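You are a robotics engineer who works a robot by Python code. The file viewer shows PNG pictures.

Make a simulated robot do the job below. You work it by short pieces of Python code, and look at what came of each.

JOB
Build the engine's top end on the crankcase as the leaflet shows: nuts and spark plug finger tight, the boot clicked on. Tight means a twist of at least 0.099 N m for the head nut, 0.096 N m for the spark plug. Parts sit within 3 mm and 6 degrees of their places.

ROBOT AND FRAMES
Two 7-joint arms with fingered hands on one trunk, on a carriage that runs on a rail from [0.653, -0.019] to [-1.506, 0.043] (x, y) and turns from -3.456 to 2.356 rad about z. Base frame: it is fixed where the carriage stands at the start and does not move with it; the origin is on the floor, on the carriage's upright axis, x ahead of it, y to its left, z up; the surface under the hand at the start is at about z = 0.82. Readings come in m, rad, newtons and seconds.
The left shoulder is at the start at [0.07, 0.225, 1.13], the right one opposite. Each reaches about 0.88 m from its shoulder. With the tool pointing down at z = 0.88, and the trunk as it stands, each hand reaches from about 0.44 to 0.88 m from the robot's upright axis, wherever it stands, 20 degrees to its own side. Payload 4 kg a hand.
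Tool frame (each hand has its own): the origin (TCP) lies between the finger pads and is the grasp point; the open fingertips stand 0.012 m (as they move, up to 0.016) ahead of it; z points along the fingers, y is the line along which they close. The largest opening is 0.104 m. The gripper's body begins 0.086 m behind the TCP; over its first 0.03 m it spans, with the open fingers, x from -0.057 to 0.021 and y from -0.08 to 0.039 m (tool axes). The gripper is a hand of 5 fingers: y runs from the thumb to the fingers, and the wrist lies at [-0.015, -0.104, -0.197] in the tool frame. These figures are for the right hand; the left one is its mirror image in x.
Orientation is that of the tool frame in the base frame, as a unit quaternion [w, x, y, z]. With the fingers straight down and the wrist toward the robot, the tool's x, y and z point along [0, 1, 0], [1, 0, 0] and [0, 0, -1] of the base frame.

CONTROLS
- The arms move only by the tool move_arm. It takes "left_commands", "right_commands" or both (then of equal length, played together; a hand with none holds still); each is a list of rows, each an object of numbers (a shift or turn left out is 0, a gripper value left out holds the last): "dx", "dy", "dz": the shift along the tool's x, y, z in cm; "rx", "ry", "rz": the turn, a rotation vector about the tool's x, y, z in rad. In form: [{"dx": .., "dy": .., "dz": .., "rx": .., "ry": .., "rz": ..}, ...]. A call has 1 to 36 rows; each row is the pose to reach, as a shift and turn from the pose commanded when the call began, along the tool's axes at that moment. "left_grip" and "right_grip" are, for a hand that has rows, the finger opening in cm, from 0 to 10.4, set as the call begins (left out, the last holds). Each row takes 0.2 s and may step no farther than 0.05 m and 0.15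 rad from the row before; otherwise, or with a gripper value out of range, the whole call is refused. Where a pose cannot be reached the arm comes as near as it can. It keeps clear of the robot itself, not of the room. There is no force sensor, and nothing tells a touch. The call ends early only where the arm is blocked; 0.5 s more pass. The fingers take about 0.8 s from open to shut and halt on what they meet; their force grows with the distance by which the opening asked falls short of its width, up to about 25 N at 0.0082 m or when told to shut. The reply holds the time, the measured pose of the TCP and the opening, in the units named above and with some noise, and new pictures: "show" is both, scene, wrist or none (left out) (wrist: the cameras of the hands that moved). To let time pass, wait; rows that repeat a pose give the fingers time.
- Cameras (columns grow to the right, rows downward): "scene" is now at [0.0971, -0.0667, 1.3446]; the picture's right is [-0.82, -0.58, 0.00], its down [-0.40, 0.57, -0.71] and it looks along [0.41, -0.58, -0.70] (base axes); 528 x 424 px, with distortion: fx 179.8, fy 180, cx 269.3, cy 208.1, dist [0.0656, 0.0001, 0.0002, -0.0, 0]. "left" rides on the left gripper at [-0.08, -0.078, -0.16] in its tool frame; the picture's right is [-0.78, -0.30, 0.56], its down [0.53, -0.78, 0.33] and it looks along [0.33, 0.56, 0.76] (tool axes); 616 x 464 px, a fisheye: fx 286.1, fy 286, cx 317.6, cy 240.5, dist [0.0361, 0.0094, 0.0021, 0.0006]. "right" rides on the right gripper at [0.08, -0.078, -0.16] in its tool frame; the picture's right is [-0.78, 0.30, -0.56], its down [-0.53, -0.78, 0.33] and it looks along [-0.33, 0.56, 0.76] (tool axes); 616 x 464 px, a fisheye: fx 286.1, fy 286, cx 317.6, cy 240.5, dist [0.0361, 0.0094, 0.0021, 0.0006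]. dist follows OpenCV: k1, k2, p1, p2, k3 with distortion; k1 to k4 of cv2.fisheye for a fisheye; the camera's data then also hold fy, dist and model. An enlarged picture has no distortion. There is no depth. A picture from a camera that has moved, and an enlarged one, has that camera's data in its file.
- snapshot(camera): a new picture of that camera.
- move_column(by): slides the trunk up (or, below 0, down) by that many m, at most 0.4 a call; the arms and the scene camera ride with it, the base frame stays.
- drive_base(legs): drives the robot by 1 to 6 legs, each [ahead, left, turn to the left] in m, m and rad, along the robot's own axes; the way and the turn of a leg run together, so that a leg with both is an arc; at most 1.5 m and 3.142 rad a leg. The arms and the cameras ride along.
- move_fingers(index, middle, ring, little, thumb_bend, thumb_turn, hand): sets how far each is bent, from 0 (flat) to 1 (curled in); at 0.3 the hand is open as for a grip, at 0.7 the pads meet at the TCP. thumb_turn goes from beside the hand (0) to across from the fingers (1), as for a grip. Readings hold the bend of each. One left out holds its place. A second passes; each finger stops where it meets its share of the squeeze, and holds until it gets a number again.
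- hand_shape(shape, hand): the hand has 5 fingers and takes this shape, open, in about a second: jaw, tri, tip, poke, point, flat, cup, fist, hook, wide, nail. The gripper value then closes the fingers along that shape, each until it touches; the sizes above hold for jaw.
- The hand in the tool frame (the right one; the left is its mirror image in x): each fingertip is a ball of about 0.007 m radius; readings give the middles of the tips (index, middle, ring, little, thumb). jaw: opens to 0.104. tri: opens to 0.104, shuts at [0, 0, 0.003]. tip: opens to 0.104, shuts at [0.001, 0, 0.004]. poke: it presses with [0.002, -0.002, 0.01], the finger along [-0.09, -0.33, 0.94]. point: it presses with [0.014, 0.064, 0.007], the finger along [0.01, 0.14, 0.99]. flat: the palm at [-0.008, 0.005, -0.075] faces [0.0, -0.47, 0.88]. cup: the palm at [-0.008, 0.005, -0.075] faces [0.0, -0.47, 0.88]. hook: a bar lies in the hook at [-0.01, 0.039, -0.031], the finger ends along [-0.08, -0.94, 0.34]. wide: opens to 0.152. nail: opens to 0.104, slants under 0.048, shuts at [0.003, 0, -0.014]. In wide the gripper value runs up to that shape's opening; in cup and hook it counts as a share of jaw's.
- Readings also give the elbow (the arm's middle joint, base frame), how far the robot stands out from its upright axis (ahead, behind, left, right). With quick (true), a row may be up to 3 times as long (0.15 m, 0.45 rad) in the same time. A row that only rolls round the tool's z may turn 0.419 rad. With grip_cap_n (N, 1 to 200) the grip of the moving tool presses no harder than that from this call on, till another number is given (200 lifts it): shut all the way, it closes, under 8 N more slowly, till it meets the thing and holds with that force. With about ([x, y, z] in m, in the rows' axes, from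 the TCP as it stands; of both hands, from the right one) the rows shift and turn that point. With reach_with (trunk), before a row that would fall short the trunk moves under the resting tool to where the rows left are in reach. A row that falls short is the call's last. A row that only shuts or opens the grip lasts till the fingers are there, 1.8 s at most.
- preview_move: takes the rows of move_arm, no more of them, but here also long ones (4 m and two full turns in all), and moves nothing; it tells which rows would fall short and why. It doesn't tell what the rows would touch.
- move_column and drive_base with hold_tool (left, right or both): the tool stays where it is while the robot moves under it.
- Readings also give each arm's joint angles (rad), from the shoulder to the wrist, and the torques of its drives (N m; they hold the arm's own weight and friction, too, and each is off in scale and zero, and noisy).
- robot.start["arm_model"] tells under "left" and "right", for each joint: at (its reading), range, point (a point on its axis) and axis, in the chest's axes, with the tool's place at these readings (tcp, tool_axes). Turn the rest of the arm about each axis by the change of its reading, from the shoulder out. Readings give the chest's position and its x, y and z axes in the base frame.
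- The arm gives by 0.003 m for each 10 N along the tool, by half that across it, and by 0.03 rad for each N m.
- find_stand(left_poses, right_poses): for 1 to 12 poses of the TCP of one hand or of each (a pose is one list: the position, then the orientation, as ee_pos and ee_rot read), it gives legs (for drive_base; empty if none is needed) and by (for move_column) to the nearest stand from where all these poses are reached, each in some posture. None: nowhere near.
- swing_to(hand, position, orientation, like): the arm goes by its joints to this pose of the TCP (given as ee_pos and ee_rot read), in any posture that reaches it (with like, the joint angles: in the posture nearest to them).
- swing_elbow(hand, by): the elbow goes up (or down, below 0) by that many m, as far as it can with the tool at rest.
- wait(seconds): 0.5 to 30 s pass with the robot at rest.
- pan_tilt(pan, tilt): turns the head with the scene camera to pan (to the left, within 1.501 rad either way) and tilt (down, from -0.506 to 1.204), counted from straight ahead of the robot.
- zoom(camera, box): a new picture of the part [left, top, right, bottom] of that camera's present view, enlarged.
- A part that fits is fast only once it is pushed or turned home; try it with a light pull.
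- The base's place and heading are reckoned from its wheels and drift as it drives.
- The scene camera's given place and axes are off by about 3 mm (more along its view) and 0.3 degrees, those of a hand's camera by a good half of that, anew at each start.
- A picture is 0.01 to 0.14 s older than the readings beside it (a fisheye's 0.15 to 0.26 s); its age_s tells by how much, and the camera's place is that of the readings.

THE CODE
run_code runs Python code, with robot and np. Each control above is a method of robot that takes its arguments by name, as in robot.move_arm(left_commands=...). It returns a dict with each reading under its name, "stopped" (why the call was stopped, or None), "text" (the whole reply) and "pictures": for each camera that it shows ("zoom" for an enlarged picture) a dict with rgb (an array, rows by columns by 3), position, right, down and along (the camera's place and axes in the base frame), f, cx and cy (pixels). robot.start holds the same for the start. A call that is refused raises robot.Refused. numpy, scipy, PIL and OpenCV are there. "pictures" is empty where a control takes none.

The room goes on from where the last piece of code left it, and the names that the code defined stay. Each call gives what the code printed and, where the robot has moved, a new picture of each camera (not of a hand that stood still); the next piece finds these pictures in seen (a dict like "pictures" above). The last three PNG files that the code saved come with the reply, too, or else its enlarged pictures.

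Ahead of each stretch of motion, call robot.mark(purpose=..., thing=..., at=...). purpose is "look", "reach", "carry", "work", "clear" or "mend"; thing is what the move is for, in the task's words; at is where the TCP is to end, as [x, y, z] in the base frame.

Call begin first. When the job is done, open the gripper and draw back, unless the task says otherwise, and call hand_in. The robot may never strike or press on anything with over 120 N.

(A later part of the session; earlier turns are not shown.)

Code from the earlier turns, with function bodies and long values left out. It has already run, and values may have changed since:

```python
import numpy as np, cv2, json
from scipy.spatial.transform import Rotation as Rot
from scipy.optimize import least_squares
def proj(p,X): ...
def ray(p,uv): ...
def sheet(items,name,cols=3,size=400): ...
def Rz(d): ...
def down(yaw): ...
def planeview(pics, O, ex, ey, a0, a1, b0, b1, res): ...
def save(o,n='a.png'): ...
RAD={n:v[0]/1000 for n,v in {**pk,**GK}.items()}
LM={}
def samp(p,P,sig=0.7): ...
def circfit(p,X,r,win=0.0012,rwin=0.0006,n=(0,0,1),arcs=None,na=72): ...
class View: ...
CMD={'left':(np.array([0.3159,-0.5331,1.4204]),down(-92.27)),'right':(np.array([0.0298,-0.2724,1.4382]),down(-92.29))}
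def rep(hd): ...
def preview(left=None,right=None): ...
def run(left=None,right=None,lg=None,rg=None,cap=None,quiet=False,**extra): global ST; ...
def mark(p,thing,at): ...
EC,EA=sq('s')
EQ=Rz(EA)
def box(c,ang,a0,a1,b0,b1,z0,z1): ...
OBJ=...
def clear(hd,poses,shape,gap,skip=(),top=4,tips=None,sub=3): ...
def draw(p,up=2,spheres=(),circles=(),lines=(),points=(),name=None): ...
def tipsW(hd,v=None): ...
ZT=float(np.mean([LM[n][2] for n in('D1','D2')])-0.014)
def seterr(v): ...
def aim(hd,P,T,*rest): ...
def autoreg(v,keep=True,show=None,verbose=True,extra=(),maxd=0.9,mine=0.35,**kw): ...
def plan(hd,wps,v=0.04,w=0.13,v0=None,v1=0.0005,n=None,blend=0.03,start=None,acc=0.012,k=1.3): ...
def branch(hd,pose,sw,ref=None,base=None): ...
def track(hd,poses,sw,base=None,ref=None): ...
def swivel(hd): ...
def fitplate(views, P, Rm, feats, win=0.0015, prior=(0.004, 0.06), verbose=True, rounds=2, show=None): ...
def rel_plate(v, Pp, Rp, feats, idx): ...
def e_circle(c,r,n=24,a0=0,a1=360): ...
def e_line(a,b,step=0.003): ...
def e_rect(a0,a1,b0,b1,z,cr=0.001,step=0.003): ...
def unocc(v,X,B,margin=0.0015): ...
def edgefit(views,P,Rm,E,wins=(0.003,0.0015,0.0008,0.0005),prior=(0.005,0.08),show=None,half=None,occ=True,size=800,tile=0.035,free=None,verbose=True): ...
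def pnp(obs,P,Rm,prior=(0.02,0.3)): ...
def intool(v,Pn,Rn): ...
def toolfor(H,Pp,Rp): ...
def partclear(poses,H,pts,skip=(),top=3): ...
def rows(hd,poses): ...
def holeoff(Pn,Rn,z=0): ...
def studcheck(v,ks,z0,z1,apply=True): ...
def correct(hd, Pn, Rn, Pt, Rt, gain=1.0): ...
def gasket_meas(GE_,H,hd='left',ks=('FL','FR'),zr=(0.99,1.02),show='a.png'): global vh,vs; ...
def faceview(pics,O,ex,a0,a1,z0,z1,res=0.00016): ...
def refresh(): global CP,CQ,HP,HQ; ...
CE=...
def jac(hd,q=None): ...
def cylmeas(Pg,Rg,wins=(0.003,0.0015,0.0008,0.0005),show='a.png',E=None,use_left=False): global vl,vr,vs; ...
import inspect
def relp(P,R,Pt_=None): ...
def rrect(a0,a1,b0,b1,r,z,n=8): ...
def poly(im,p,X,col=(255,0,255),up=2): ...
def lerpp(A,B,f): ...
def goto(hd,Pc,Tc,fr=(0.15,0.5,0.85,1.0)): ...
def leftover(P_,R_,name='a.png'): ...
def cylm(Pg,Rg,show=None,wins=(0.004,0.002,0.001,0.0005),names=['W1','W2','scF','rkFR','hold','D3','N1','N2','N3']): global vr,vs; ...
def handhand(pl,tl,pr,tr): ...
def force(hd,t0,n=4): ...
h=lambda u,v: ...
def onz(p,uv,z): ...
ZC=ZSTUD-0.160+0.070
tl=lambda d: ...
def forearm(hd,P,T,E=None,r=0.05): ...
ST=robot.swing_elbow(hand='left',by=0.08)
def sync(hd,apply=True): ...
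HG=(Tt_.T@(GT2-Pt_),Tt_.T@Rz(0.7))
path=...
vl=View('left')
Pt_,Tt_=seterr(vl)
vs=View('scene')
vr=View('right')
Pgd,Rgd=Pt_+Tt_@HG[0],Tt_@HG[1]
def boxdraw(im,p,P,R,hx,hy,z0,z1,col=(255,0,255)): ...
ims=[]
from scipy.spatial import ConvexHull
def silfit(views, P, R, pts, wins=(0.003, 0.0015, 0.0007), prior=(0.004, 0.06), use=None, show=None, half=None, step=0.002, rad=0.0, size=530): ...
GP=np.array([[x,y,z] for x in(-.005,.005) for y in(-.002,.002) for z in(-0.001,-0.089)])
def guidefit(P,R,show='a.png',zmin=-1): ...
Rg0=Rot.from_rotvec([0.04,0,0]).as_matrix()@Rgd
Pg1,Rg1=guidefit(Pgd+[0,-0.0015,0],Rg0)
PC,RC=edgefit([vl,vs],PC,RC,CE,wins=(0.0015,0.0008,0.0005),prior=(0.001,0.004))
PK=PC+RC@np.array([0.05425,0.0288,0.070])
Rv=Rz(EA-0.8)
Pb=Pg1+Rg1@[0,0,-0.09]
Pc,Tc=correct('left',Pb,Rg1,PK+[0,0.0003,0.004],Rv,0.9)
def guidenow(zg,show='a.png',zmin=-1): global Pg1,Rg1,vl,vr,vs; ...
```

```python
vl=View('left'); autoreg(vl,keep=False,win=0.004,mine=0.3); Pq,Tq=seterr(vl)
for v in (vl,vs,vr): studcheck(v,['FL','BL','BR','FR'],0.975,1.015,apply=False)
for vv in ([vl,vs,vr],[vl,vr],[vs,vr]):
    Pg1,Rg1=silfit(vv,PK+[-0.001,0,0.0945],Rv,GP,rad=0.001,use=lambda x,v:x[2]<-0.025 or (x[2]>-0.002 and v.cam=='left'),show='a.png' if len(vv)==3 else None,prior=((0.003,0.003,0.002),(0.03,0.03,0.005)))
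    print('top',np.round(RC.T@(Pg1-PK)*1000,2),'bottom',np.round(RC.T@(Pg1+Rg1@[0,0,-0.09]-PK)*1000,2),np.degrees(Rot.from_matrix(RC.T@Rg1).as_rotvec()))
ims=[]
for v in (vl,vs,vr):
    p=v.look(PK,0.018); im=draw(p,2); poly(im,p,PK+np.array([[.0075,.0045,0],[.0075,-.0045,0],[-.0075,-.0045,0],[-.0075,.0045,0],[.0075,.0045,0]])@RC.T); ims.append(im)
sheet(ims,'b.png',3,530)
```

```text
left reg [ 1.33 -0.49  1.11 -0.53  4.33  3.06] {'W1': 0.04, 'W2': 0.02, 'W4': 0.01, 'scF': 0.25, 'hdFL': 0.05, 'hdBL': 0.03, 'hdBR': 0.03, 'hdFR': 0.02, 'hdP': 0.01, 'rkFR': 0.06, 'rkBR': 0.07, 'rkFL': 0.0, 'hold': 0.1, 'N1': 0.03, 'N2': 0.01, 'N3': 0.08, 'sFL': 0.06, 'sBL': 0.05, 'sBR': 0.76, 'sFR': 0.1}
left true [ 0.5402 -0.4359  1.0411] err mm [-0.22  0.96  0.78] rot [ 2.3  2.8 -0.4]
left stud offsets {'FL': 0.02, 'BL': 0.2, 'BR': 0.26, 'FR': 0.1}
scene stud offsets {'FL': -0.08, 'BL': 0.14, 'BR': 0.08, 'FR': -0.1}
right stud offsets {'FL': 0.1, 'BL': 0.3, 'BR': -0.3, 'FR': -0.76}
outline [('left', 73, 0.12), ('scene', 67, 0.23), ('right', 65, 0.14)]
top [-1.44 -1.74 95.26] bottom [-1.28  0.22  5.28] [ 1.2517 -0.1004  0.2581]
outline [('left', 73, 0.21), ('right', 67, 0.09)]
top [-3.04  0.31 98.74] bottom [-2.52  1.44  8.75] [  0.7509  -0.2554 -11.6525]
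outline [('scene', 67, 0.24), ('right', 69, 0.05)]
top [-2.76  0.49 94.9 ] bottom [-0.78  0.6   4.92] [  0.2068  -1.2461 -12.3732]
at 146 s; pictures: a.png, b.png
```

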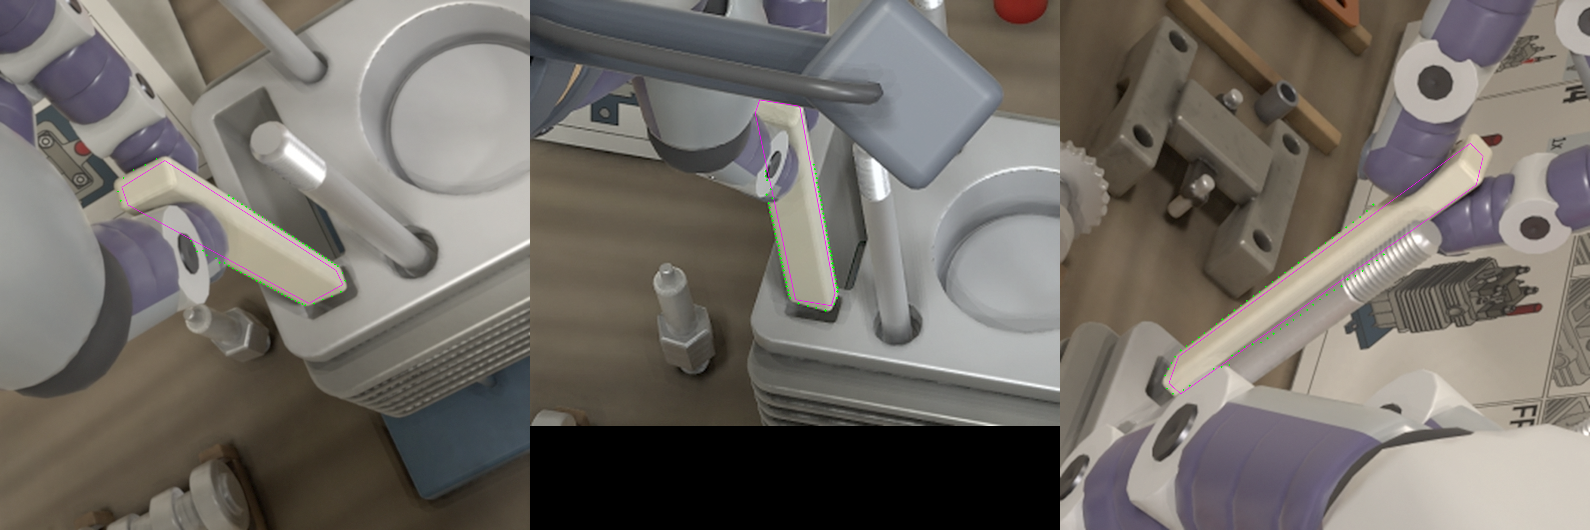

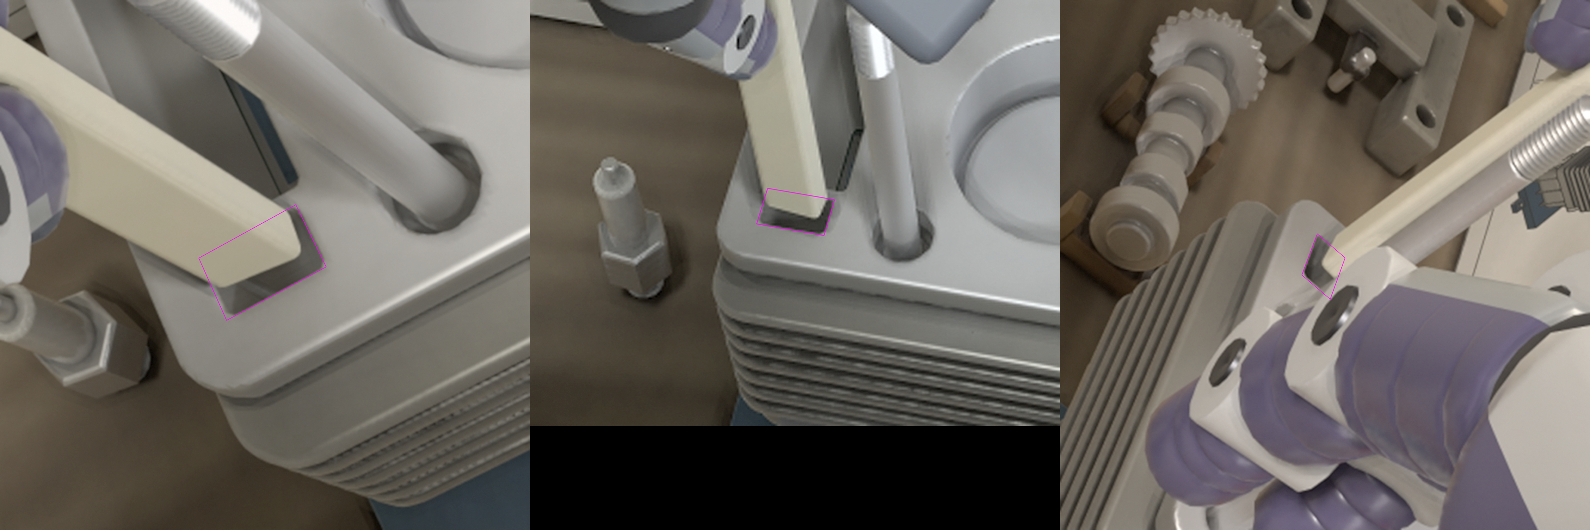

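```python
P,T=CMD['left']; d=EQ@np.array([0.0009,-0.0002,0])
run(left=[(P+d*f+[0,0,-z],T) for f,z in ((0.7,0.001),(1,0.0025),(1,0.005),(1,0.009),(1,0.014),(1,0.018),(1,0.020))])
print(ST['left_fingertips'])
vl=View('left'); vs=View('scene'); vr=View('right')
sheet([draw(v.look(PK+[0,0,0.035],0.055),2) for v in (vl,vs,vr)],'b.png',3,530)
```

```text
t 147.6
left at [ 0.5413 -0.4379  1.0206] err mm [ 0.  -0.8  0.3] rot mrad [ 1.1  1.1 -1.6] gap 0.0039 q [1.021, 1.018, -1.477, 2.429, 0.426, -1.361, 1.478] elbow [0.8945, -0.2715, 1.2309] chest z 1.3296
  > left joints allow a turn about the tool's z of: [4.363, -1.396]
[[-0.0008, 0.009, 0.004], [0.0094, -0.002, -0.0592], [0.0251, -0.0036, -0.0658], [0.0372, -0.0059, -0.07], [0.0, -0.0089, 0.0027]]
at 148 s; pictures: scene, left, b.png
```

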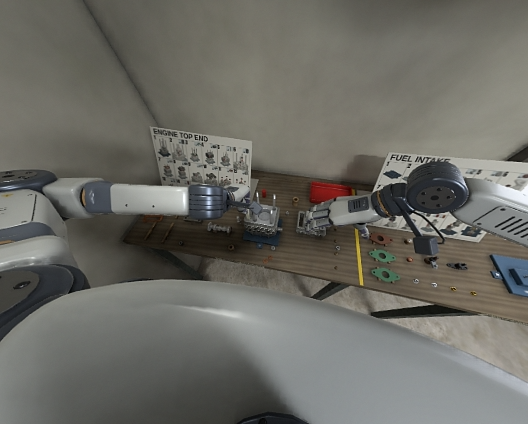

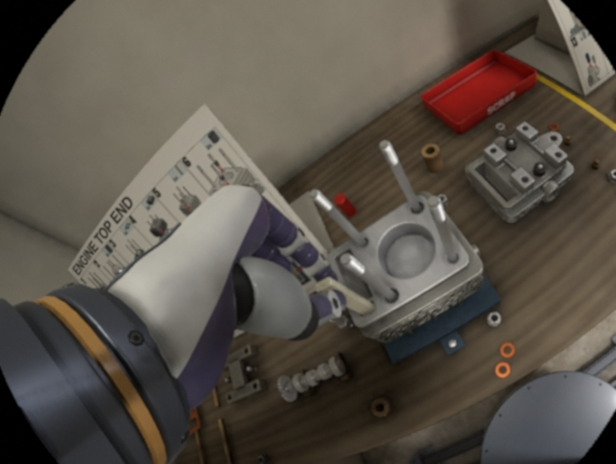

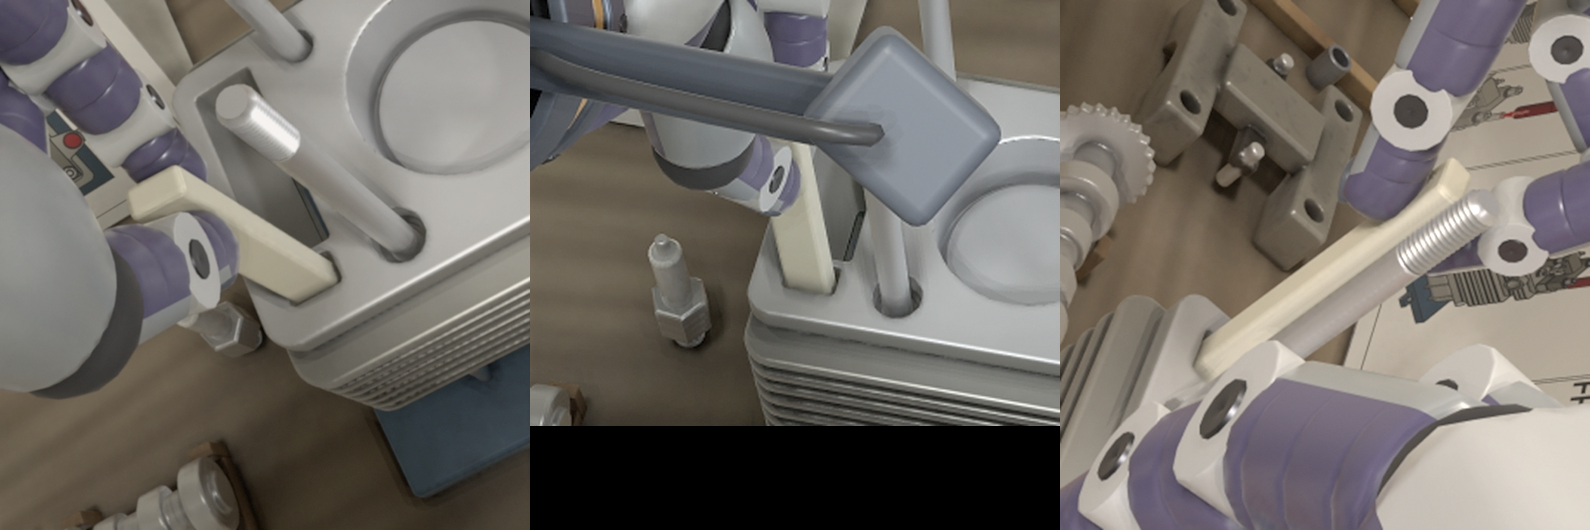

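```python
P,T=CMD['left']; d=EQ@np.array([0.0,0.0012,0])
path=plan('left',[(P+d+[0,0,-0.052],T)],v=0.013,v0=0.003,acc=0.005)
print(len(path),clear('left',path,'tip',0.02))
ok=run(left=path)
if ok:
    mark('clear','chain guide',CMD['left'][0]+[0.04,0.01,0.04])
    run(left=[CMD['left']],lg=2.0,cap=200)
print(ST['left_fingertips'])
vl=View('left'); vs=View('scene'); vr=View('right')
sheet([draw(v.look(PK+[0,0,0.015],0.04),2) for v in (vl,vs,vr)],'b.png',3,530)
```

```text
7 [(4.0, 'cyltop', 'thumb'), (11.1, 'studFL', 'palm'), (12.4, 'cylinder', 'thumb'), (22.6, 'studBL', 'f0')]
t 149.3
left at [ 0.5413 -0.4359  0.9683] err mm [-0. -0. -0.] rot mrad [ 1.1  1.1 -1.6] gap 0.004 q [0.934, 0.995, -1.552, 2.347, 0.274, -1.279, 1.522] elbow [0.8887, -0.2612, 1.2086] chest z 1.3296
  > left joints allow a turn about the tool's z of: [1.047, -1.396]
t 150.7
left at [ 0.54   -0.4371  0.9688] err mm [-1.3 -1.2  0.5] rot mrad [ 1.1  1.1 -1.6] gap 0.0212 q [0.934, 0.995, -1.552, 2.344, 0.276, -1.278, 1.52] elbow [0.8926, -0.264, 1.2085] chest z 1.3296
  > left joints allow a turn about the tool's z of: [1.047, -1.396]
[[0.0001, 0.0169, 0.0042], [0.0078, -0.0042, -0.048], [0.0248, -0.0065, -0.0573], [0.0368, -0.0081, -0.0635], [-0.0002, -0.0179, 0.0032]]
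at 151 s; pictures: scene, left, b.png
```

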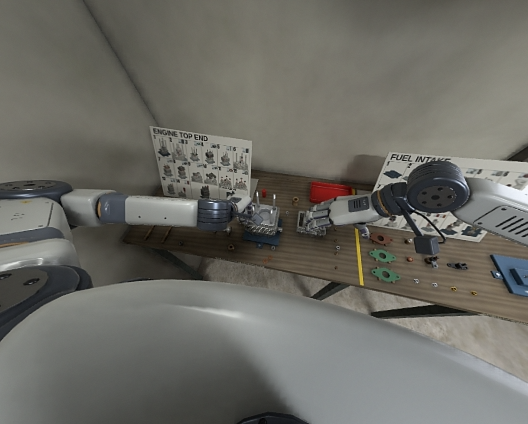

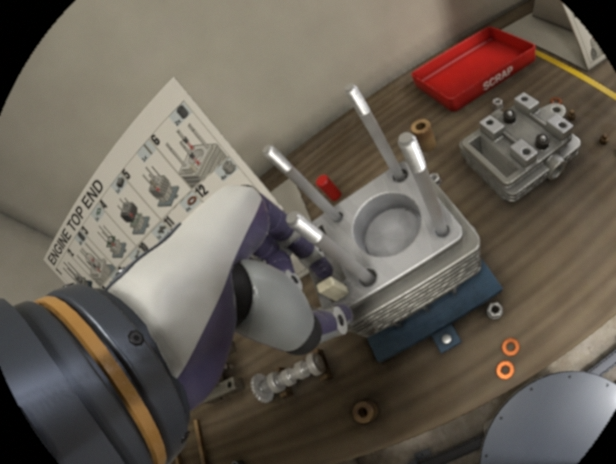

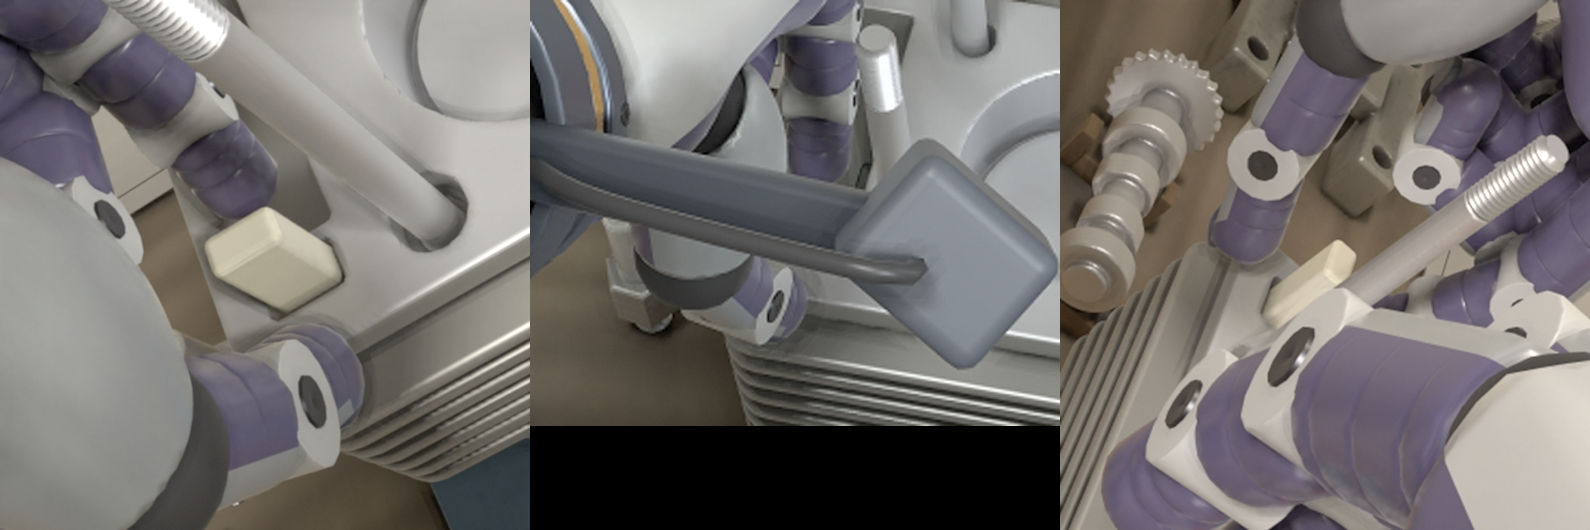

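```python
autoreg(vl,keep=False,win=0.004,mine=0.3,verbose=False); autoreg(vr,keep=False,win=0.004,verbose=False)
Pg1,Rg1=silfit([vl,vr],PK+[0,0,0.02],Rv,GP,rad=0.001,use=lambda x,v:x[2]>-0.012,prior=((0.002,0.002,0.004),(0.01,0.01,0.005)),half=0.06,step=0.001)
print('top',np.round(RC.T@(Pg1-PK)*1000,2))
OBJ['guide']=box(PK,EA,-.006,.006,-.003,.003,ZC,ZC+0.02)
for nm in ('D3','D4'):
  for yaw in (-60,-90,-120,-150,-185):
    pose=(np.r_[LM[nm][:2],ZT+0.015],down(yaw)); q,m,E=track('left',[pose],60)
    print(nm,yaw,m,None if E is None else np.round(E,2),clear('left',[pose],'tri',0.021,skip=('table',nm),top=3))
```

```text
outline [('left', 35, 0.07), ('right', 30, 0.14)]
top [-2.73  2.1  26.18]
D3 -60 0.45 [0.8  0.06 1.08] [(45.7, 'bat1', 'f1'), (63.0, 'rocker', 'f0'), (92.0, 'bat2', 'f1')]
D3 -90 0.51 [0.79 0.07 1.08] [(54.9, 'bat1', 'f1'), (58.4, 'rocker', 'f1'), (76.1, 'cam', 'f0')]
D3 -120 0.58 [0.81 0.04 1.08] [(56.5, 'bat1', 'thumb'), (58.5, 'rocker', 'f1'), (67.4, 'cam', 'f0')]
D3 -150 0.72 [ 0.84 -0.    1.08] [(49.3, 'bat1', 'thumb'), (56.1, 'rocker', 'f3'), (62.8, 'cam', 'f1')]
D3 -185 -1.45 [ 0.86 -0.06  1.09] [(46.4, 'bat1', 'thumb'), (60.4, 'cam', 'f3'), (62.9, 'rocker', 'f3')]
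D4 -60 0.94 [ 0.86 -0.1   1.08] [(-2.5, 'bat2', 'f0'), (9.9, 'rocker', 'thumb'), (25.1, 'leaflet', 'f0')]
D4 -90 1.04 [ 0.86 -0.1   1.09] [(-3.9, 'bat2', 'f1'), (15.5, 'rocker', 'f0'), (25.2, 'leaflet', 'f1')]
D4 -120 1.06 [ 0.87 -0.13  1.1 ] [(-2.9, 'bat2', 'thumb'), (3.3, 'rocker', 'f0'), (23.3, 'leaflet', 'f1')]
D4 -150 0.76 [ 0.87 -0.19  1.12] [(-3.0, 'rocker', 'f0'), (-2.6, 'bat2', 'thumb'), (26.4, 'leaflet', 'f1')]
D4 -185 -1.11 [ 0.84 -0.27  1.15] [(-4.9, 'rocker', 'f1'), (-1.1, 'bat2', 'thumb'), (26.7, 'wall', 'wrist')]
at 151 s; pictures: 2322_zoom.png, 2323_zoom.png, 2324_zoom.png
```

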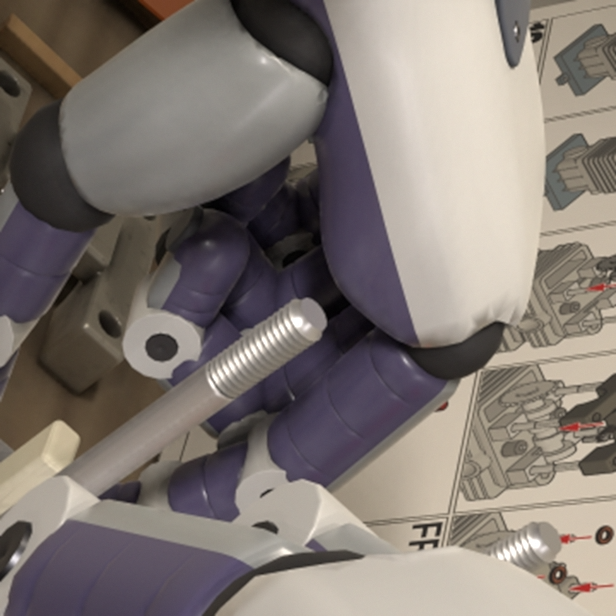

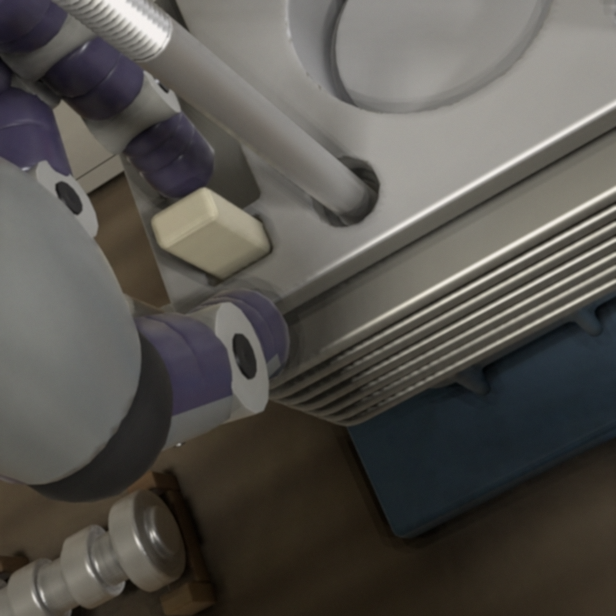

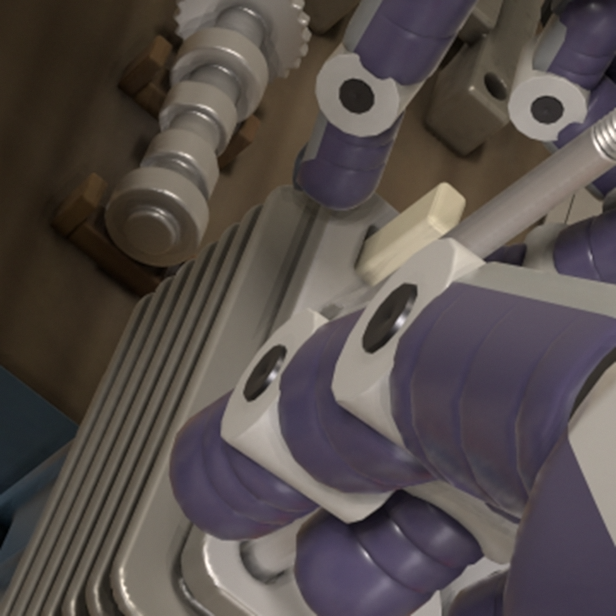

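```python
P,T=CMD['left']; TD=down(-120); D=np.r_[LM['D3'][:2],ZT+0.015]
path=plan('left',[(P+[0.04,0,0.025],T,0.02),(np.array([0.76,-0.37,0.96]),TD,0.06),(D+[0,0,0.035],TD)],v=0.045,v0=0.004)
print(len(path),clear('left',path,'tip',0.02)); pv=preview(left=path); print(pv)
if 'every row is in reach' in pv:
    mark('reach','dowel',D)
    if run(left=path):
        ST=robot.hand_shape(shape='tri',hand='left'); rep('left')
        vl=View('left'); autoreg(vl,keep=True,win=0.004,mine=0.3); seterr(vl)
        vs=View('scene'); autoreg(vs,keep=False,verbose=False); vr=View('right'); autoreg(vr,keep=False,win=0.004,verbose=False)
        Pg1,Rg1=silfit([vs,vr],PK+[0,0,0.02],Rv,GP,rad=0.001,use=lambda x,v:x[2]>-0.012,prior=((0.001,0.001,0.004),(0.01,0.01,0.005)),half=0.06,step=0.001,show='b.png')
        print('top',np.round(RC.T@(Pg1-PK)*1000,2))
        sheet([draw(vl.look(LM['D3'],0.02),2,circles=[(LM['D3'],0.006)]),draw(vl.look(LM['D4'],0.04),2,circles=[(LM['D4'],0.006)])],'a.png',2,800)
```

```text
13 [(5.9, 'guide', 'f0'), (8.7, 'cyltop', 'thumb'), (17.2, 'cylinder', 'thumb'), (19.8, 'studFL', 'palm')]
every row is in reach
left fingertips at the last pose, as now bent (base frame): [[0.806, -0.366, 0.865], [0.823, -0.352, 0.917], [0.839, -0.358, 0.927], [0.85, -0.363, 0.932], [0.823, -0.336, 0.866]]
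t 153.6
left at [ 0.8142 -0.3507  0.8695] err mm [ 0.5 -0.2  0.4] rot mrad [-1.9  0.5 -6.6] gap 0.0212 q [0.934, 1.632, -1.916, 1.929, 0.574, -0.014, 0.578] elbow [0.9612, -0.098, 1.3234] chest z 1.3296
  > left joints allow a turn about the tool's z of: [0.0, 0.0]
left at [ 0.814  -0.3508  0.8696] err mm [ 0.3 -0.3  0.5] rot mrad [ 0.5  1.9 -6.6] gap 0.0941 q [0.934, 1.632, -1.916, 1.93, 0.574, -0.014, 0.578] elbow [0.9612, -0.098, 1.3234] chest z 1.3296
left reg [ 0.4  -0.96 -0.74 -0.15 -0.55 -0.15] {'W1': 0.12, 'W2': 0.16, 'scF': 0.08, 'hold': 0.1, 'D3': 0.02}
left true [ 0.8139 -0.3506  0.8687] err mm [ 0.15 -0.07 -0.33] rot [ 0.9  0.7 -4.4]
outline [('scene', 35, 0.15), ('right', 35, 0.12)]
top [-1.75  0.97 24.3 ]
at 155 s; pictures: scene, left, b.png, a.png
```

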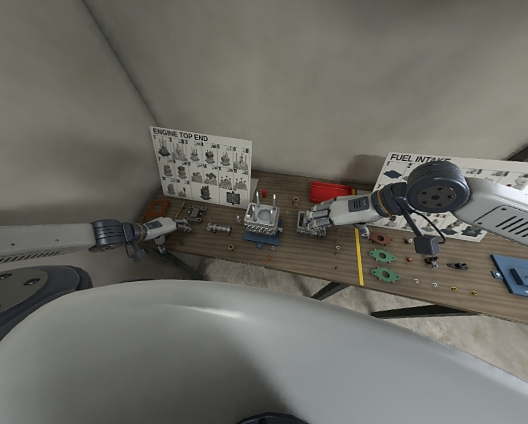

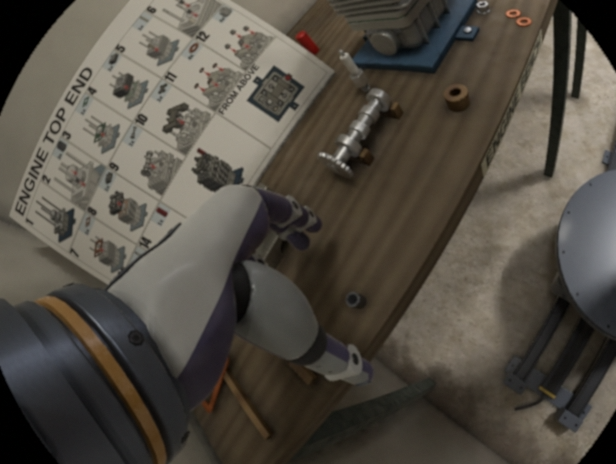

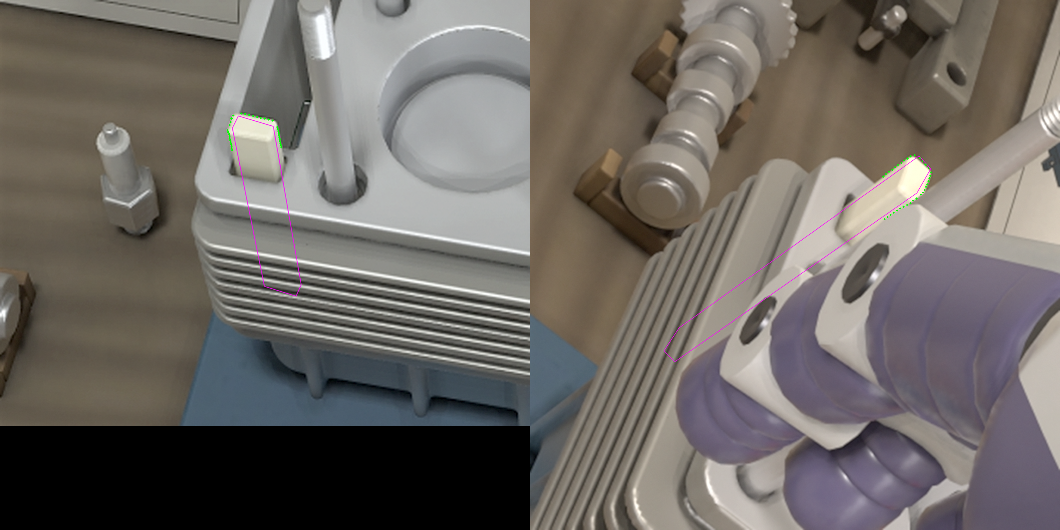

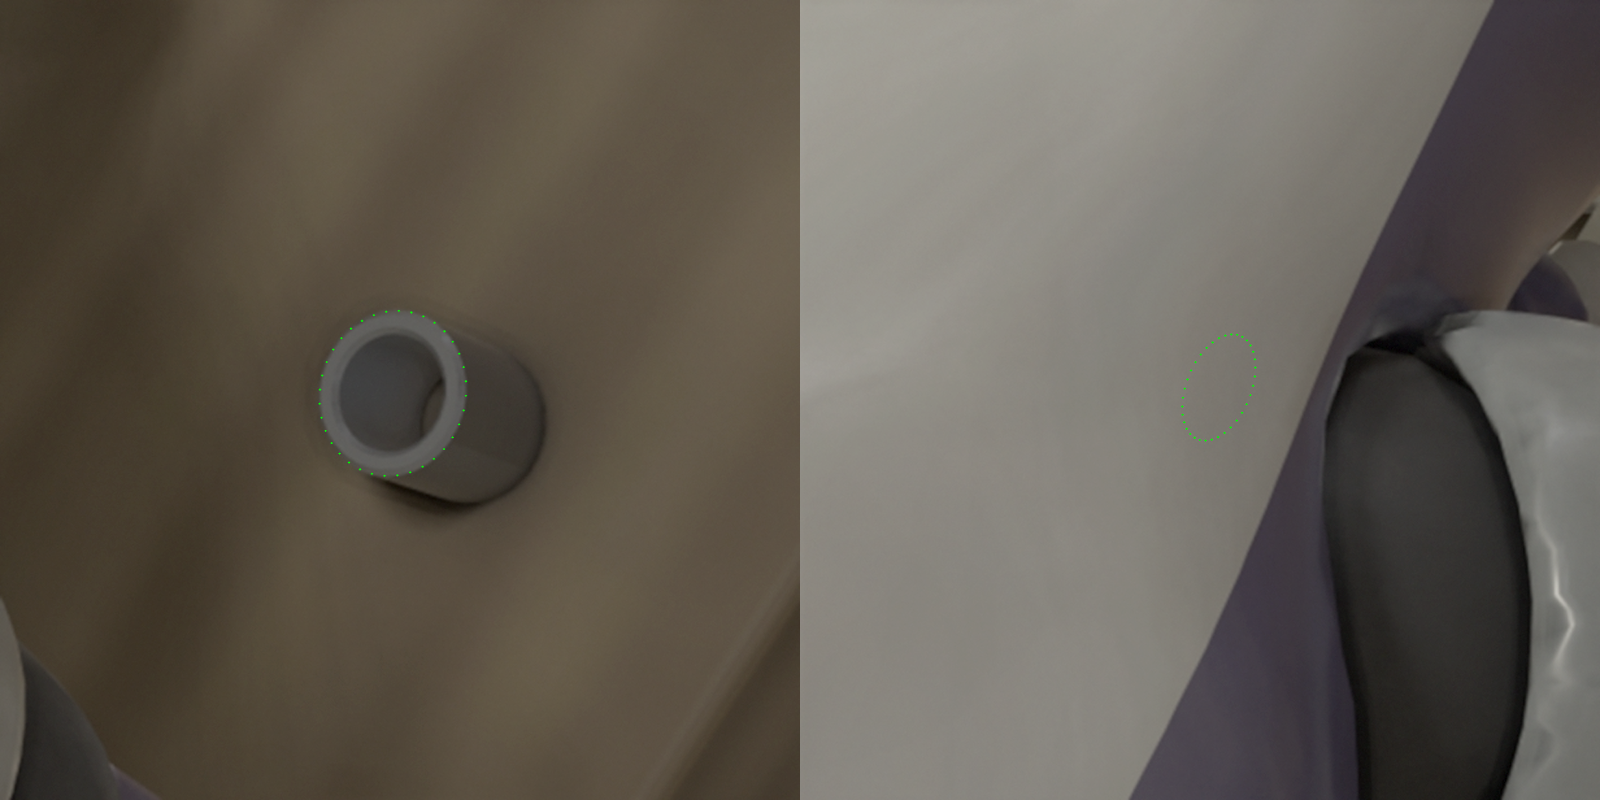

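```python
ims=[]
for bx in ([165,0,235,70],[120,15,190,85]):
    r=robot.zoom(camera='left',box=bx); ims.append(r['pictures']['zoom']['rgb'])
sheet([np.ascontiguousarray(i) for i in ims],'a.png',2,800)
print(OBJ['leaflet'],OBJ['leaflet2']); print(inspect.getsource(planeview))
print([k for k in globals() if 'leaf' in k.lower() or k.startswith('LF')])
import os; print([f for f in os.listdir('.') if not f[0].isdigit()])
```

```text
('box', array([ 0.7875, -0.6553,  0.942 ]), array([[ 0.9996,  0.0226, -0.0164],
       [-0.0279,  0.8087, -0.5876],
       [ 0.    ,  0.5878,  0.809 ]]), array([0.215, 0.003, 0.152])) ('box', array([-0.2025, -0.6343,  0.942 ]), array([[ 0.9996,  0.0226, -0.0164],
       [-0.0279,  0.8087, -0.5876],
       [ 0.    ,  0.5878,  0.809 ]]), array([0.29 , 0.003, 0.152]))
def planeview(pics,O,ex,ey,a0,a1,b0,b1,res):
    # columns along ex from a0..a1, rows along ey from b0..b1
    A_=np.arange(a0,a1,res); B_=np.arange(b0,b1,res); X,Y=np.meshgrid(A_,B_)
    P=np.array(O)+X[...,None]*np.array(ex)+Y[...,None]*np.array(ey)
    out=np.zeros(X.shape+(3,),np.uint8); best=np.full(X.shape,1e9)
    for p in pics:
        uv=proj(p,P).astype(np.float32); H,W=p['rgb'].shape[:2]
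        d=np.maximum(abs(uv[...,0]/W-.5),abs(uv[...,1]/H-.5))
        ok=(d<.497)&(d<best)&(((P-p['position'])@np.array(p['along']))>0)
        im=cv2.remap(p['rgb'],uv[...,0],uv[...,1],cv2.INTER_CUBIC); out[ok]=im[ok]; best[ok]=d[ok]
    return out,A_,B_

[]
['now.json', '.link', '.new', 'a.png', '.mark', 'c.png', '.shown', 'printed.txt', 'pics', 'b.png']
at 155 s; pictures: a.png
```

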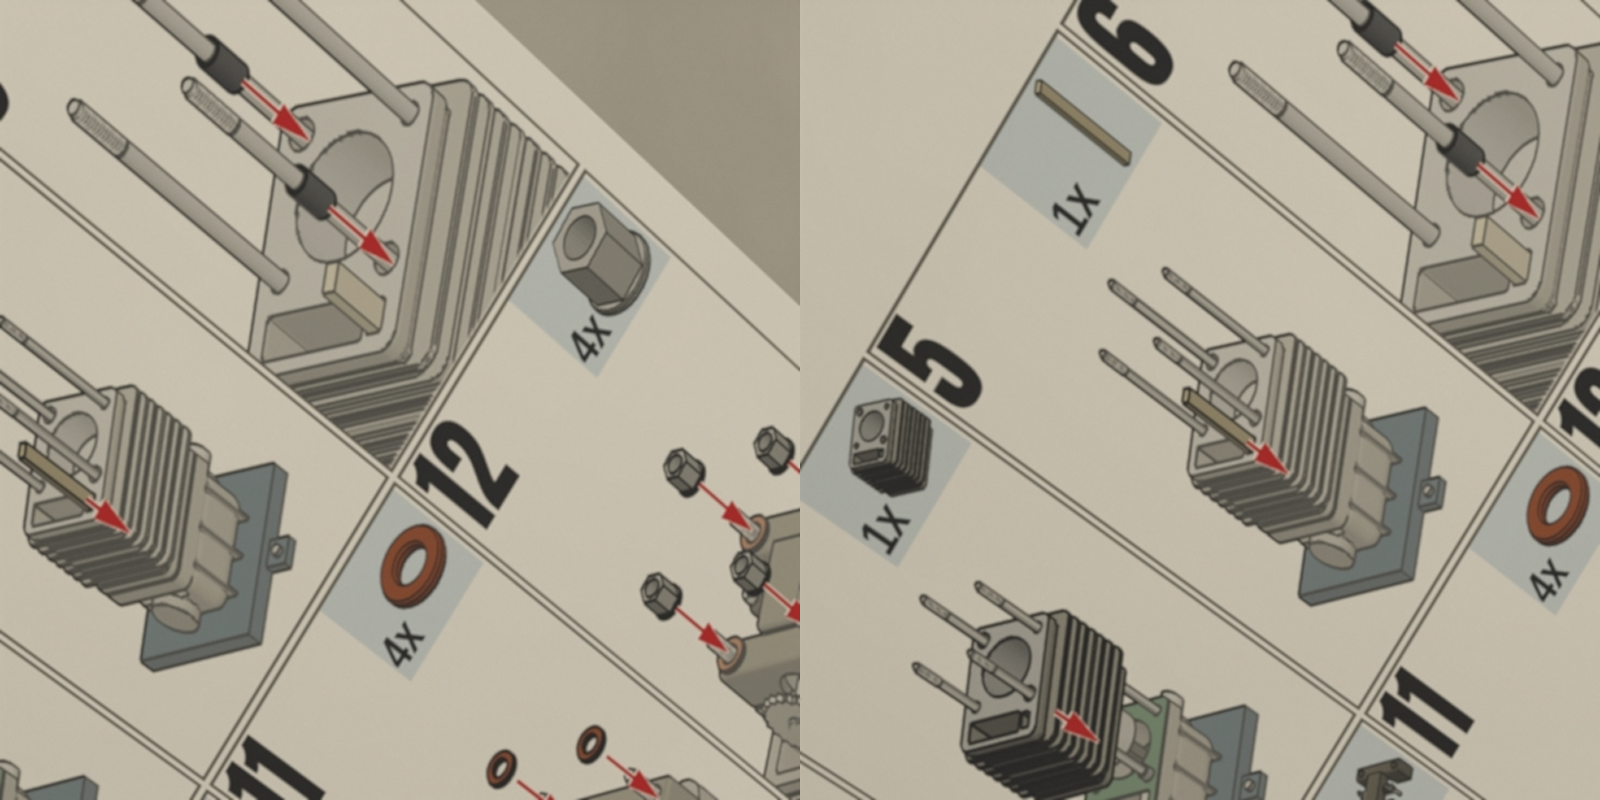

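```python
_,c0,Q0,_=OBJ['leaflet']; p=robot.zoom(camera='left',box=[165,0,235,70])['pictures']['zoom']
d=ray(p,(250,200)); o=np.array(p['position']); n=Q0[:,1]; X=o+d*((c0-o)@n)/(d@n); print(X)
out,A_,B_=planeview([p],X,-Q0[:,0],-Q0[:,2],-0.035,0.035,-0.04,0.035,0.00006); save(out,'a.png')
sheet([draw(v.look(PK+[0,0,0.012],0.02),2) for v in (vs,vr)],'b.png',2,800)
```

```text
[ 0.6085 -0.6937  1.0016]
at 155 s; pictures: a.png, b.png
```

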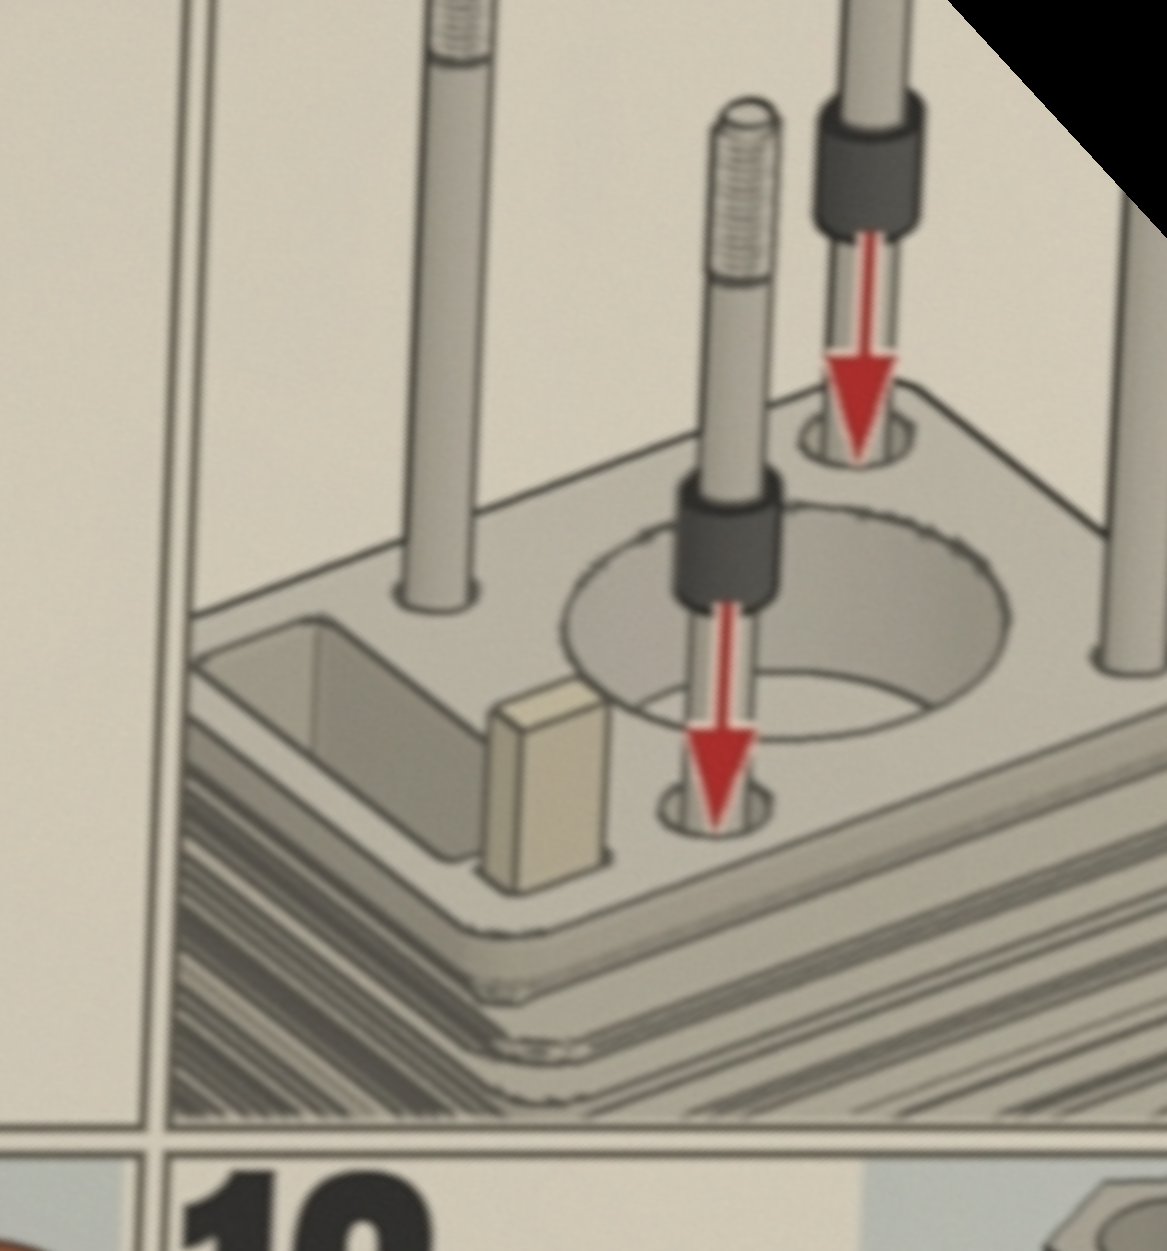

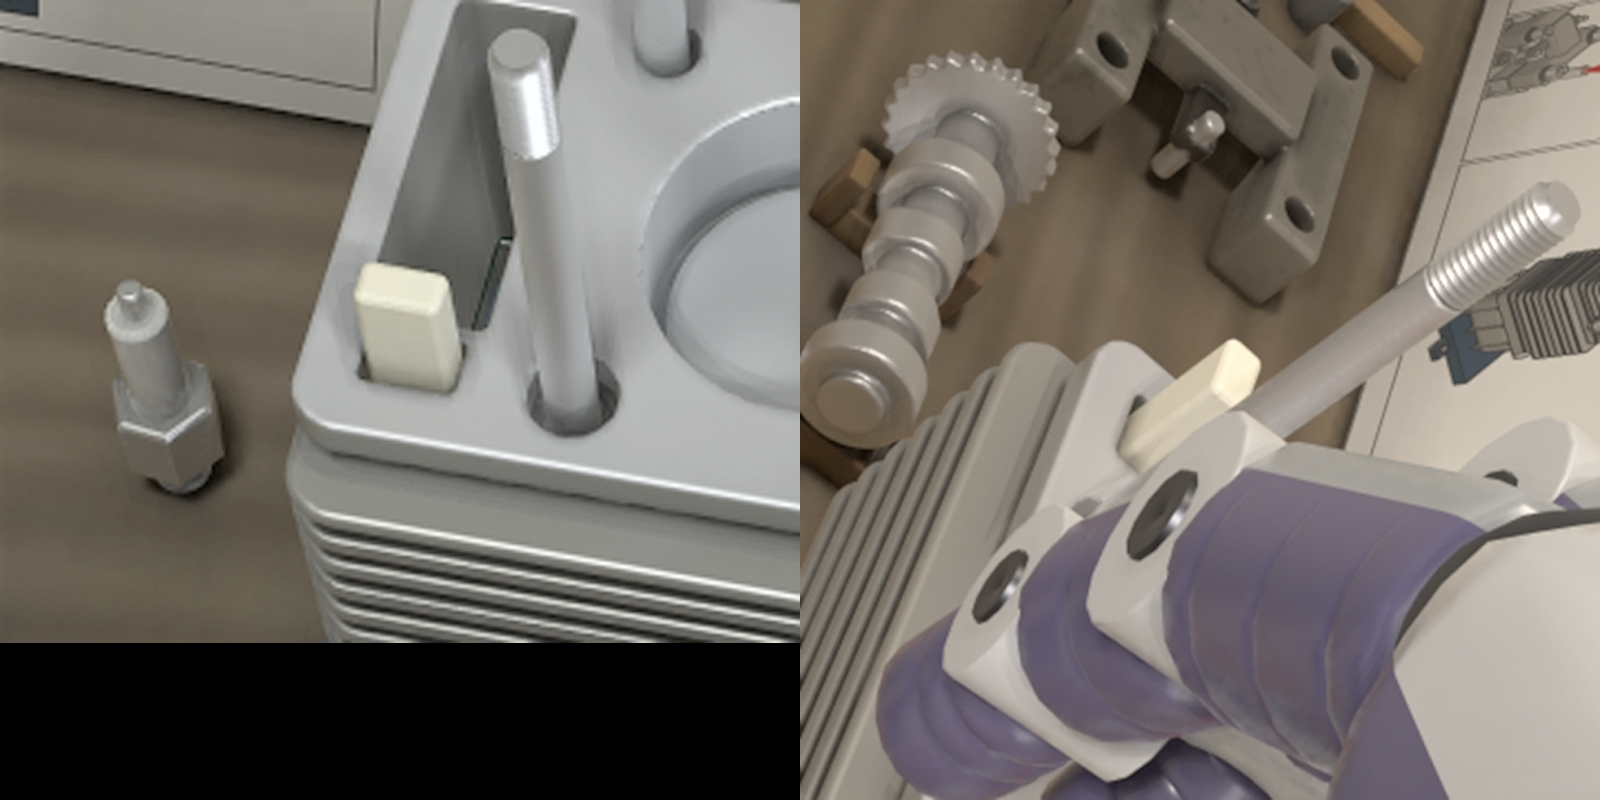

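```python
p=vs.look(PK+[0,0,0.012],0.02); sc=800/p['rgb'].shape[1]
hh=lambda u,v:((u+.5)/sc-.5,(v+.5)/sc-.5)
B=onz(p,hh(408,388),PK[2]); print('rim',RC.T@(B-PK)*1000)
for name,uv,db in (('front top',(398,305),0),('back top',(405,268),-0.006)):
    d=ray(p,hh(*uv)); o=np.array(p['position']); n=RC[:,1]
    print(name,[np.round(RC.T@(o+d*(((PK+n*(b+db))-o)@n)/(d@n)-PK)*1000,1).tolist() for b in (0.002,0.003,0.004)])
```

```text
rim [-0.7985  4.1768  0.0125]
front top [[-1.1, 2.0, 20.0], [-1.6, 3.0, 21.8], [-2.1, 4.0, 23.7]]
back top [[-0.5, -4.0, 19.9], [-1.0, -3.0, 21.7], [-1.4, -2.0, 23.5]]
at 155 s; pictures: 2374_zoom.png
```

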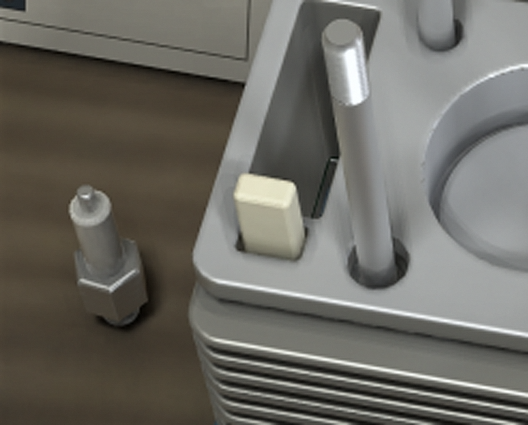

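```python
c,r,q=circfit(vl.look(LM['D3'],0.012),LM['D3'],RAD['D3'],win=0.001,rwin=0.0003); print((c-LM['D3'])*1000)
D=np.r_[c[:2],ZT+0.015]-TD@np.array([0.001,-0.001,0])
path=plan('left',[aim('left',D+[0,0,0.0003],TD)],v=0.014,v0=0.002,acc=0.005); print(len(path))
run(left=path+path[-1:],lg=2.1)
print(ST['left_fingertips'])
vl=View('left'); autoreg(vl,keep=False,win=0.004,mine=0.3); P,T=seterr(vl); print(np.round(T.T@(LM['D3']-P)*1000,2),np.round((tipsW('left',vl)[[0,1,4],2]-ZT)*1000,1))
save(draw(vl.look(LM['D3'],0.025),1,circles=[(LM['D3'],0.006)]),'a.png')
```

```text
[ 0.0081 -0.0159  0.    ]
6
t 158.1
left at [ 0.8135 -0.3514  0.8343] err mm [ 1.3 -0.6 -0.4] rot mrad [ 1.4  2.7 -2.8] gap 0.02 q [1.031, 1.541, -2.094, 1.85, -1.312, -0.084, 2.478] elbow [0.9618, -0.123, 1.3018] chest z 1.3267
  > left joints allow a turn about the tool's z of: [0.0, 0.0]
[[-0.0087, 0.0152, 0.0028], [0.0091, 0.0149, 0.0024], [0.0253, -0.0076, -0.0571], [0.0356, -0.0072, -0.0625], [0.0, -0.0119, 0.0009]]
left reg [ 0.01 -0.01 -0.01 -0.   -0.    0.  ] {'hold': 0.0}
left true [ 0.8135 -0.3499  0.8352] err mm [1.25 0.96 0.48] rot [ 4.  -0.1 -1.2]
[0.55 0.43 2.13] [13.3 13.7 15.3]
at 158 s; pictures: scene, left, a.png
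```

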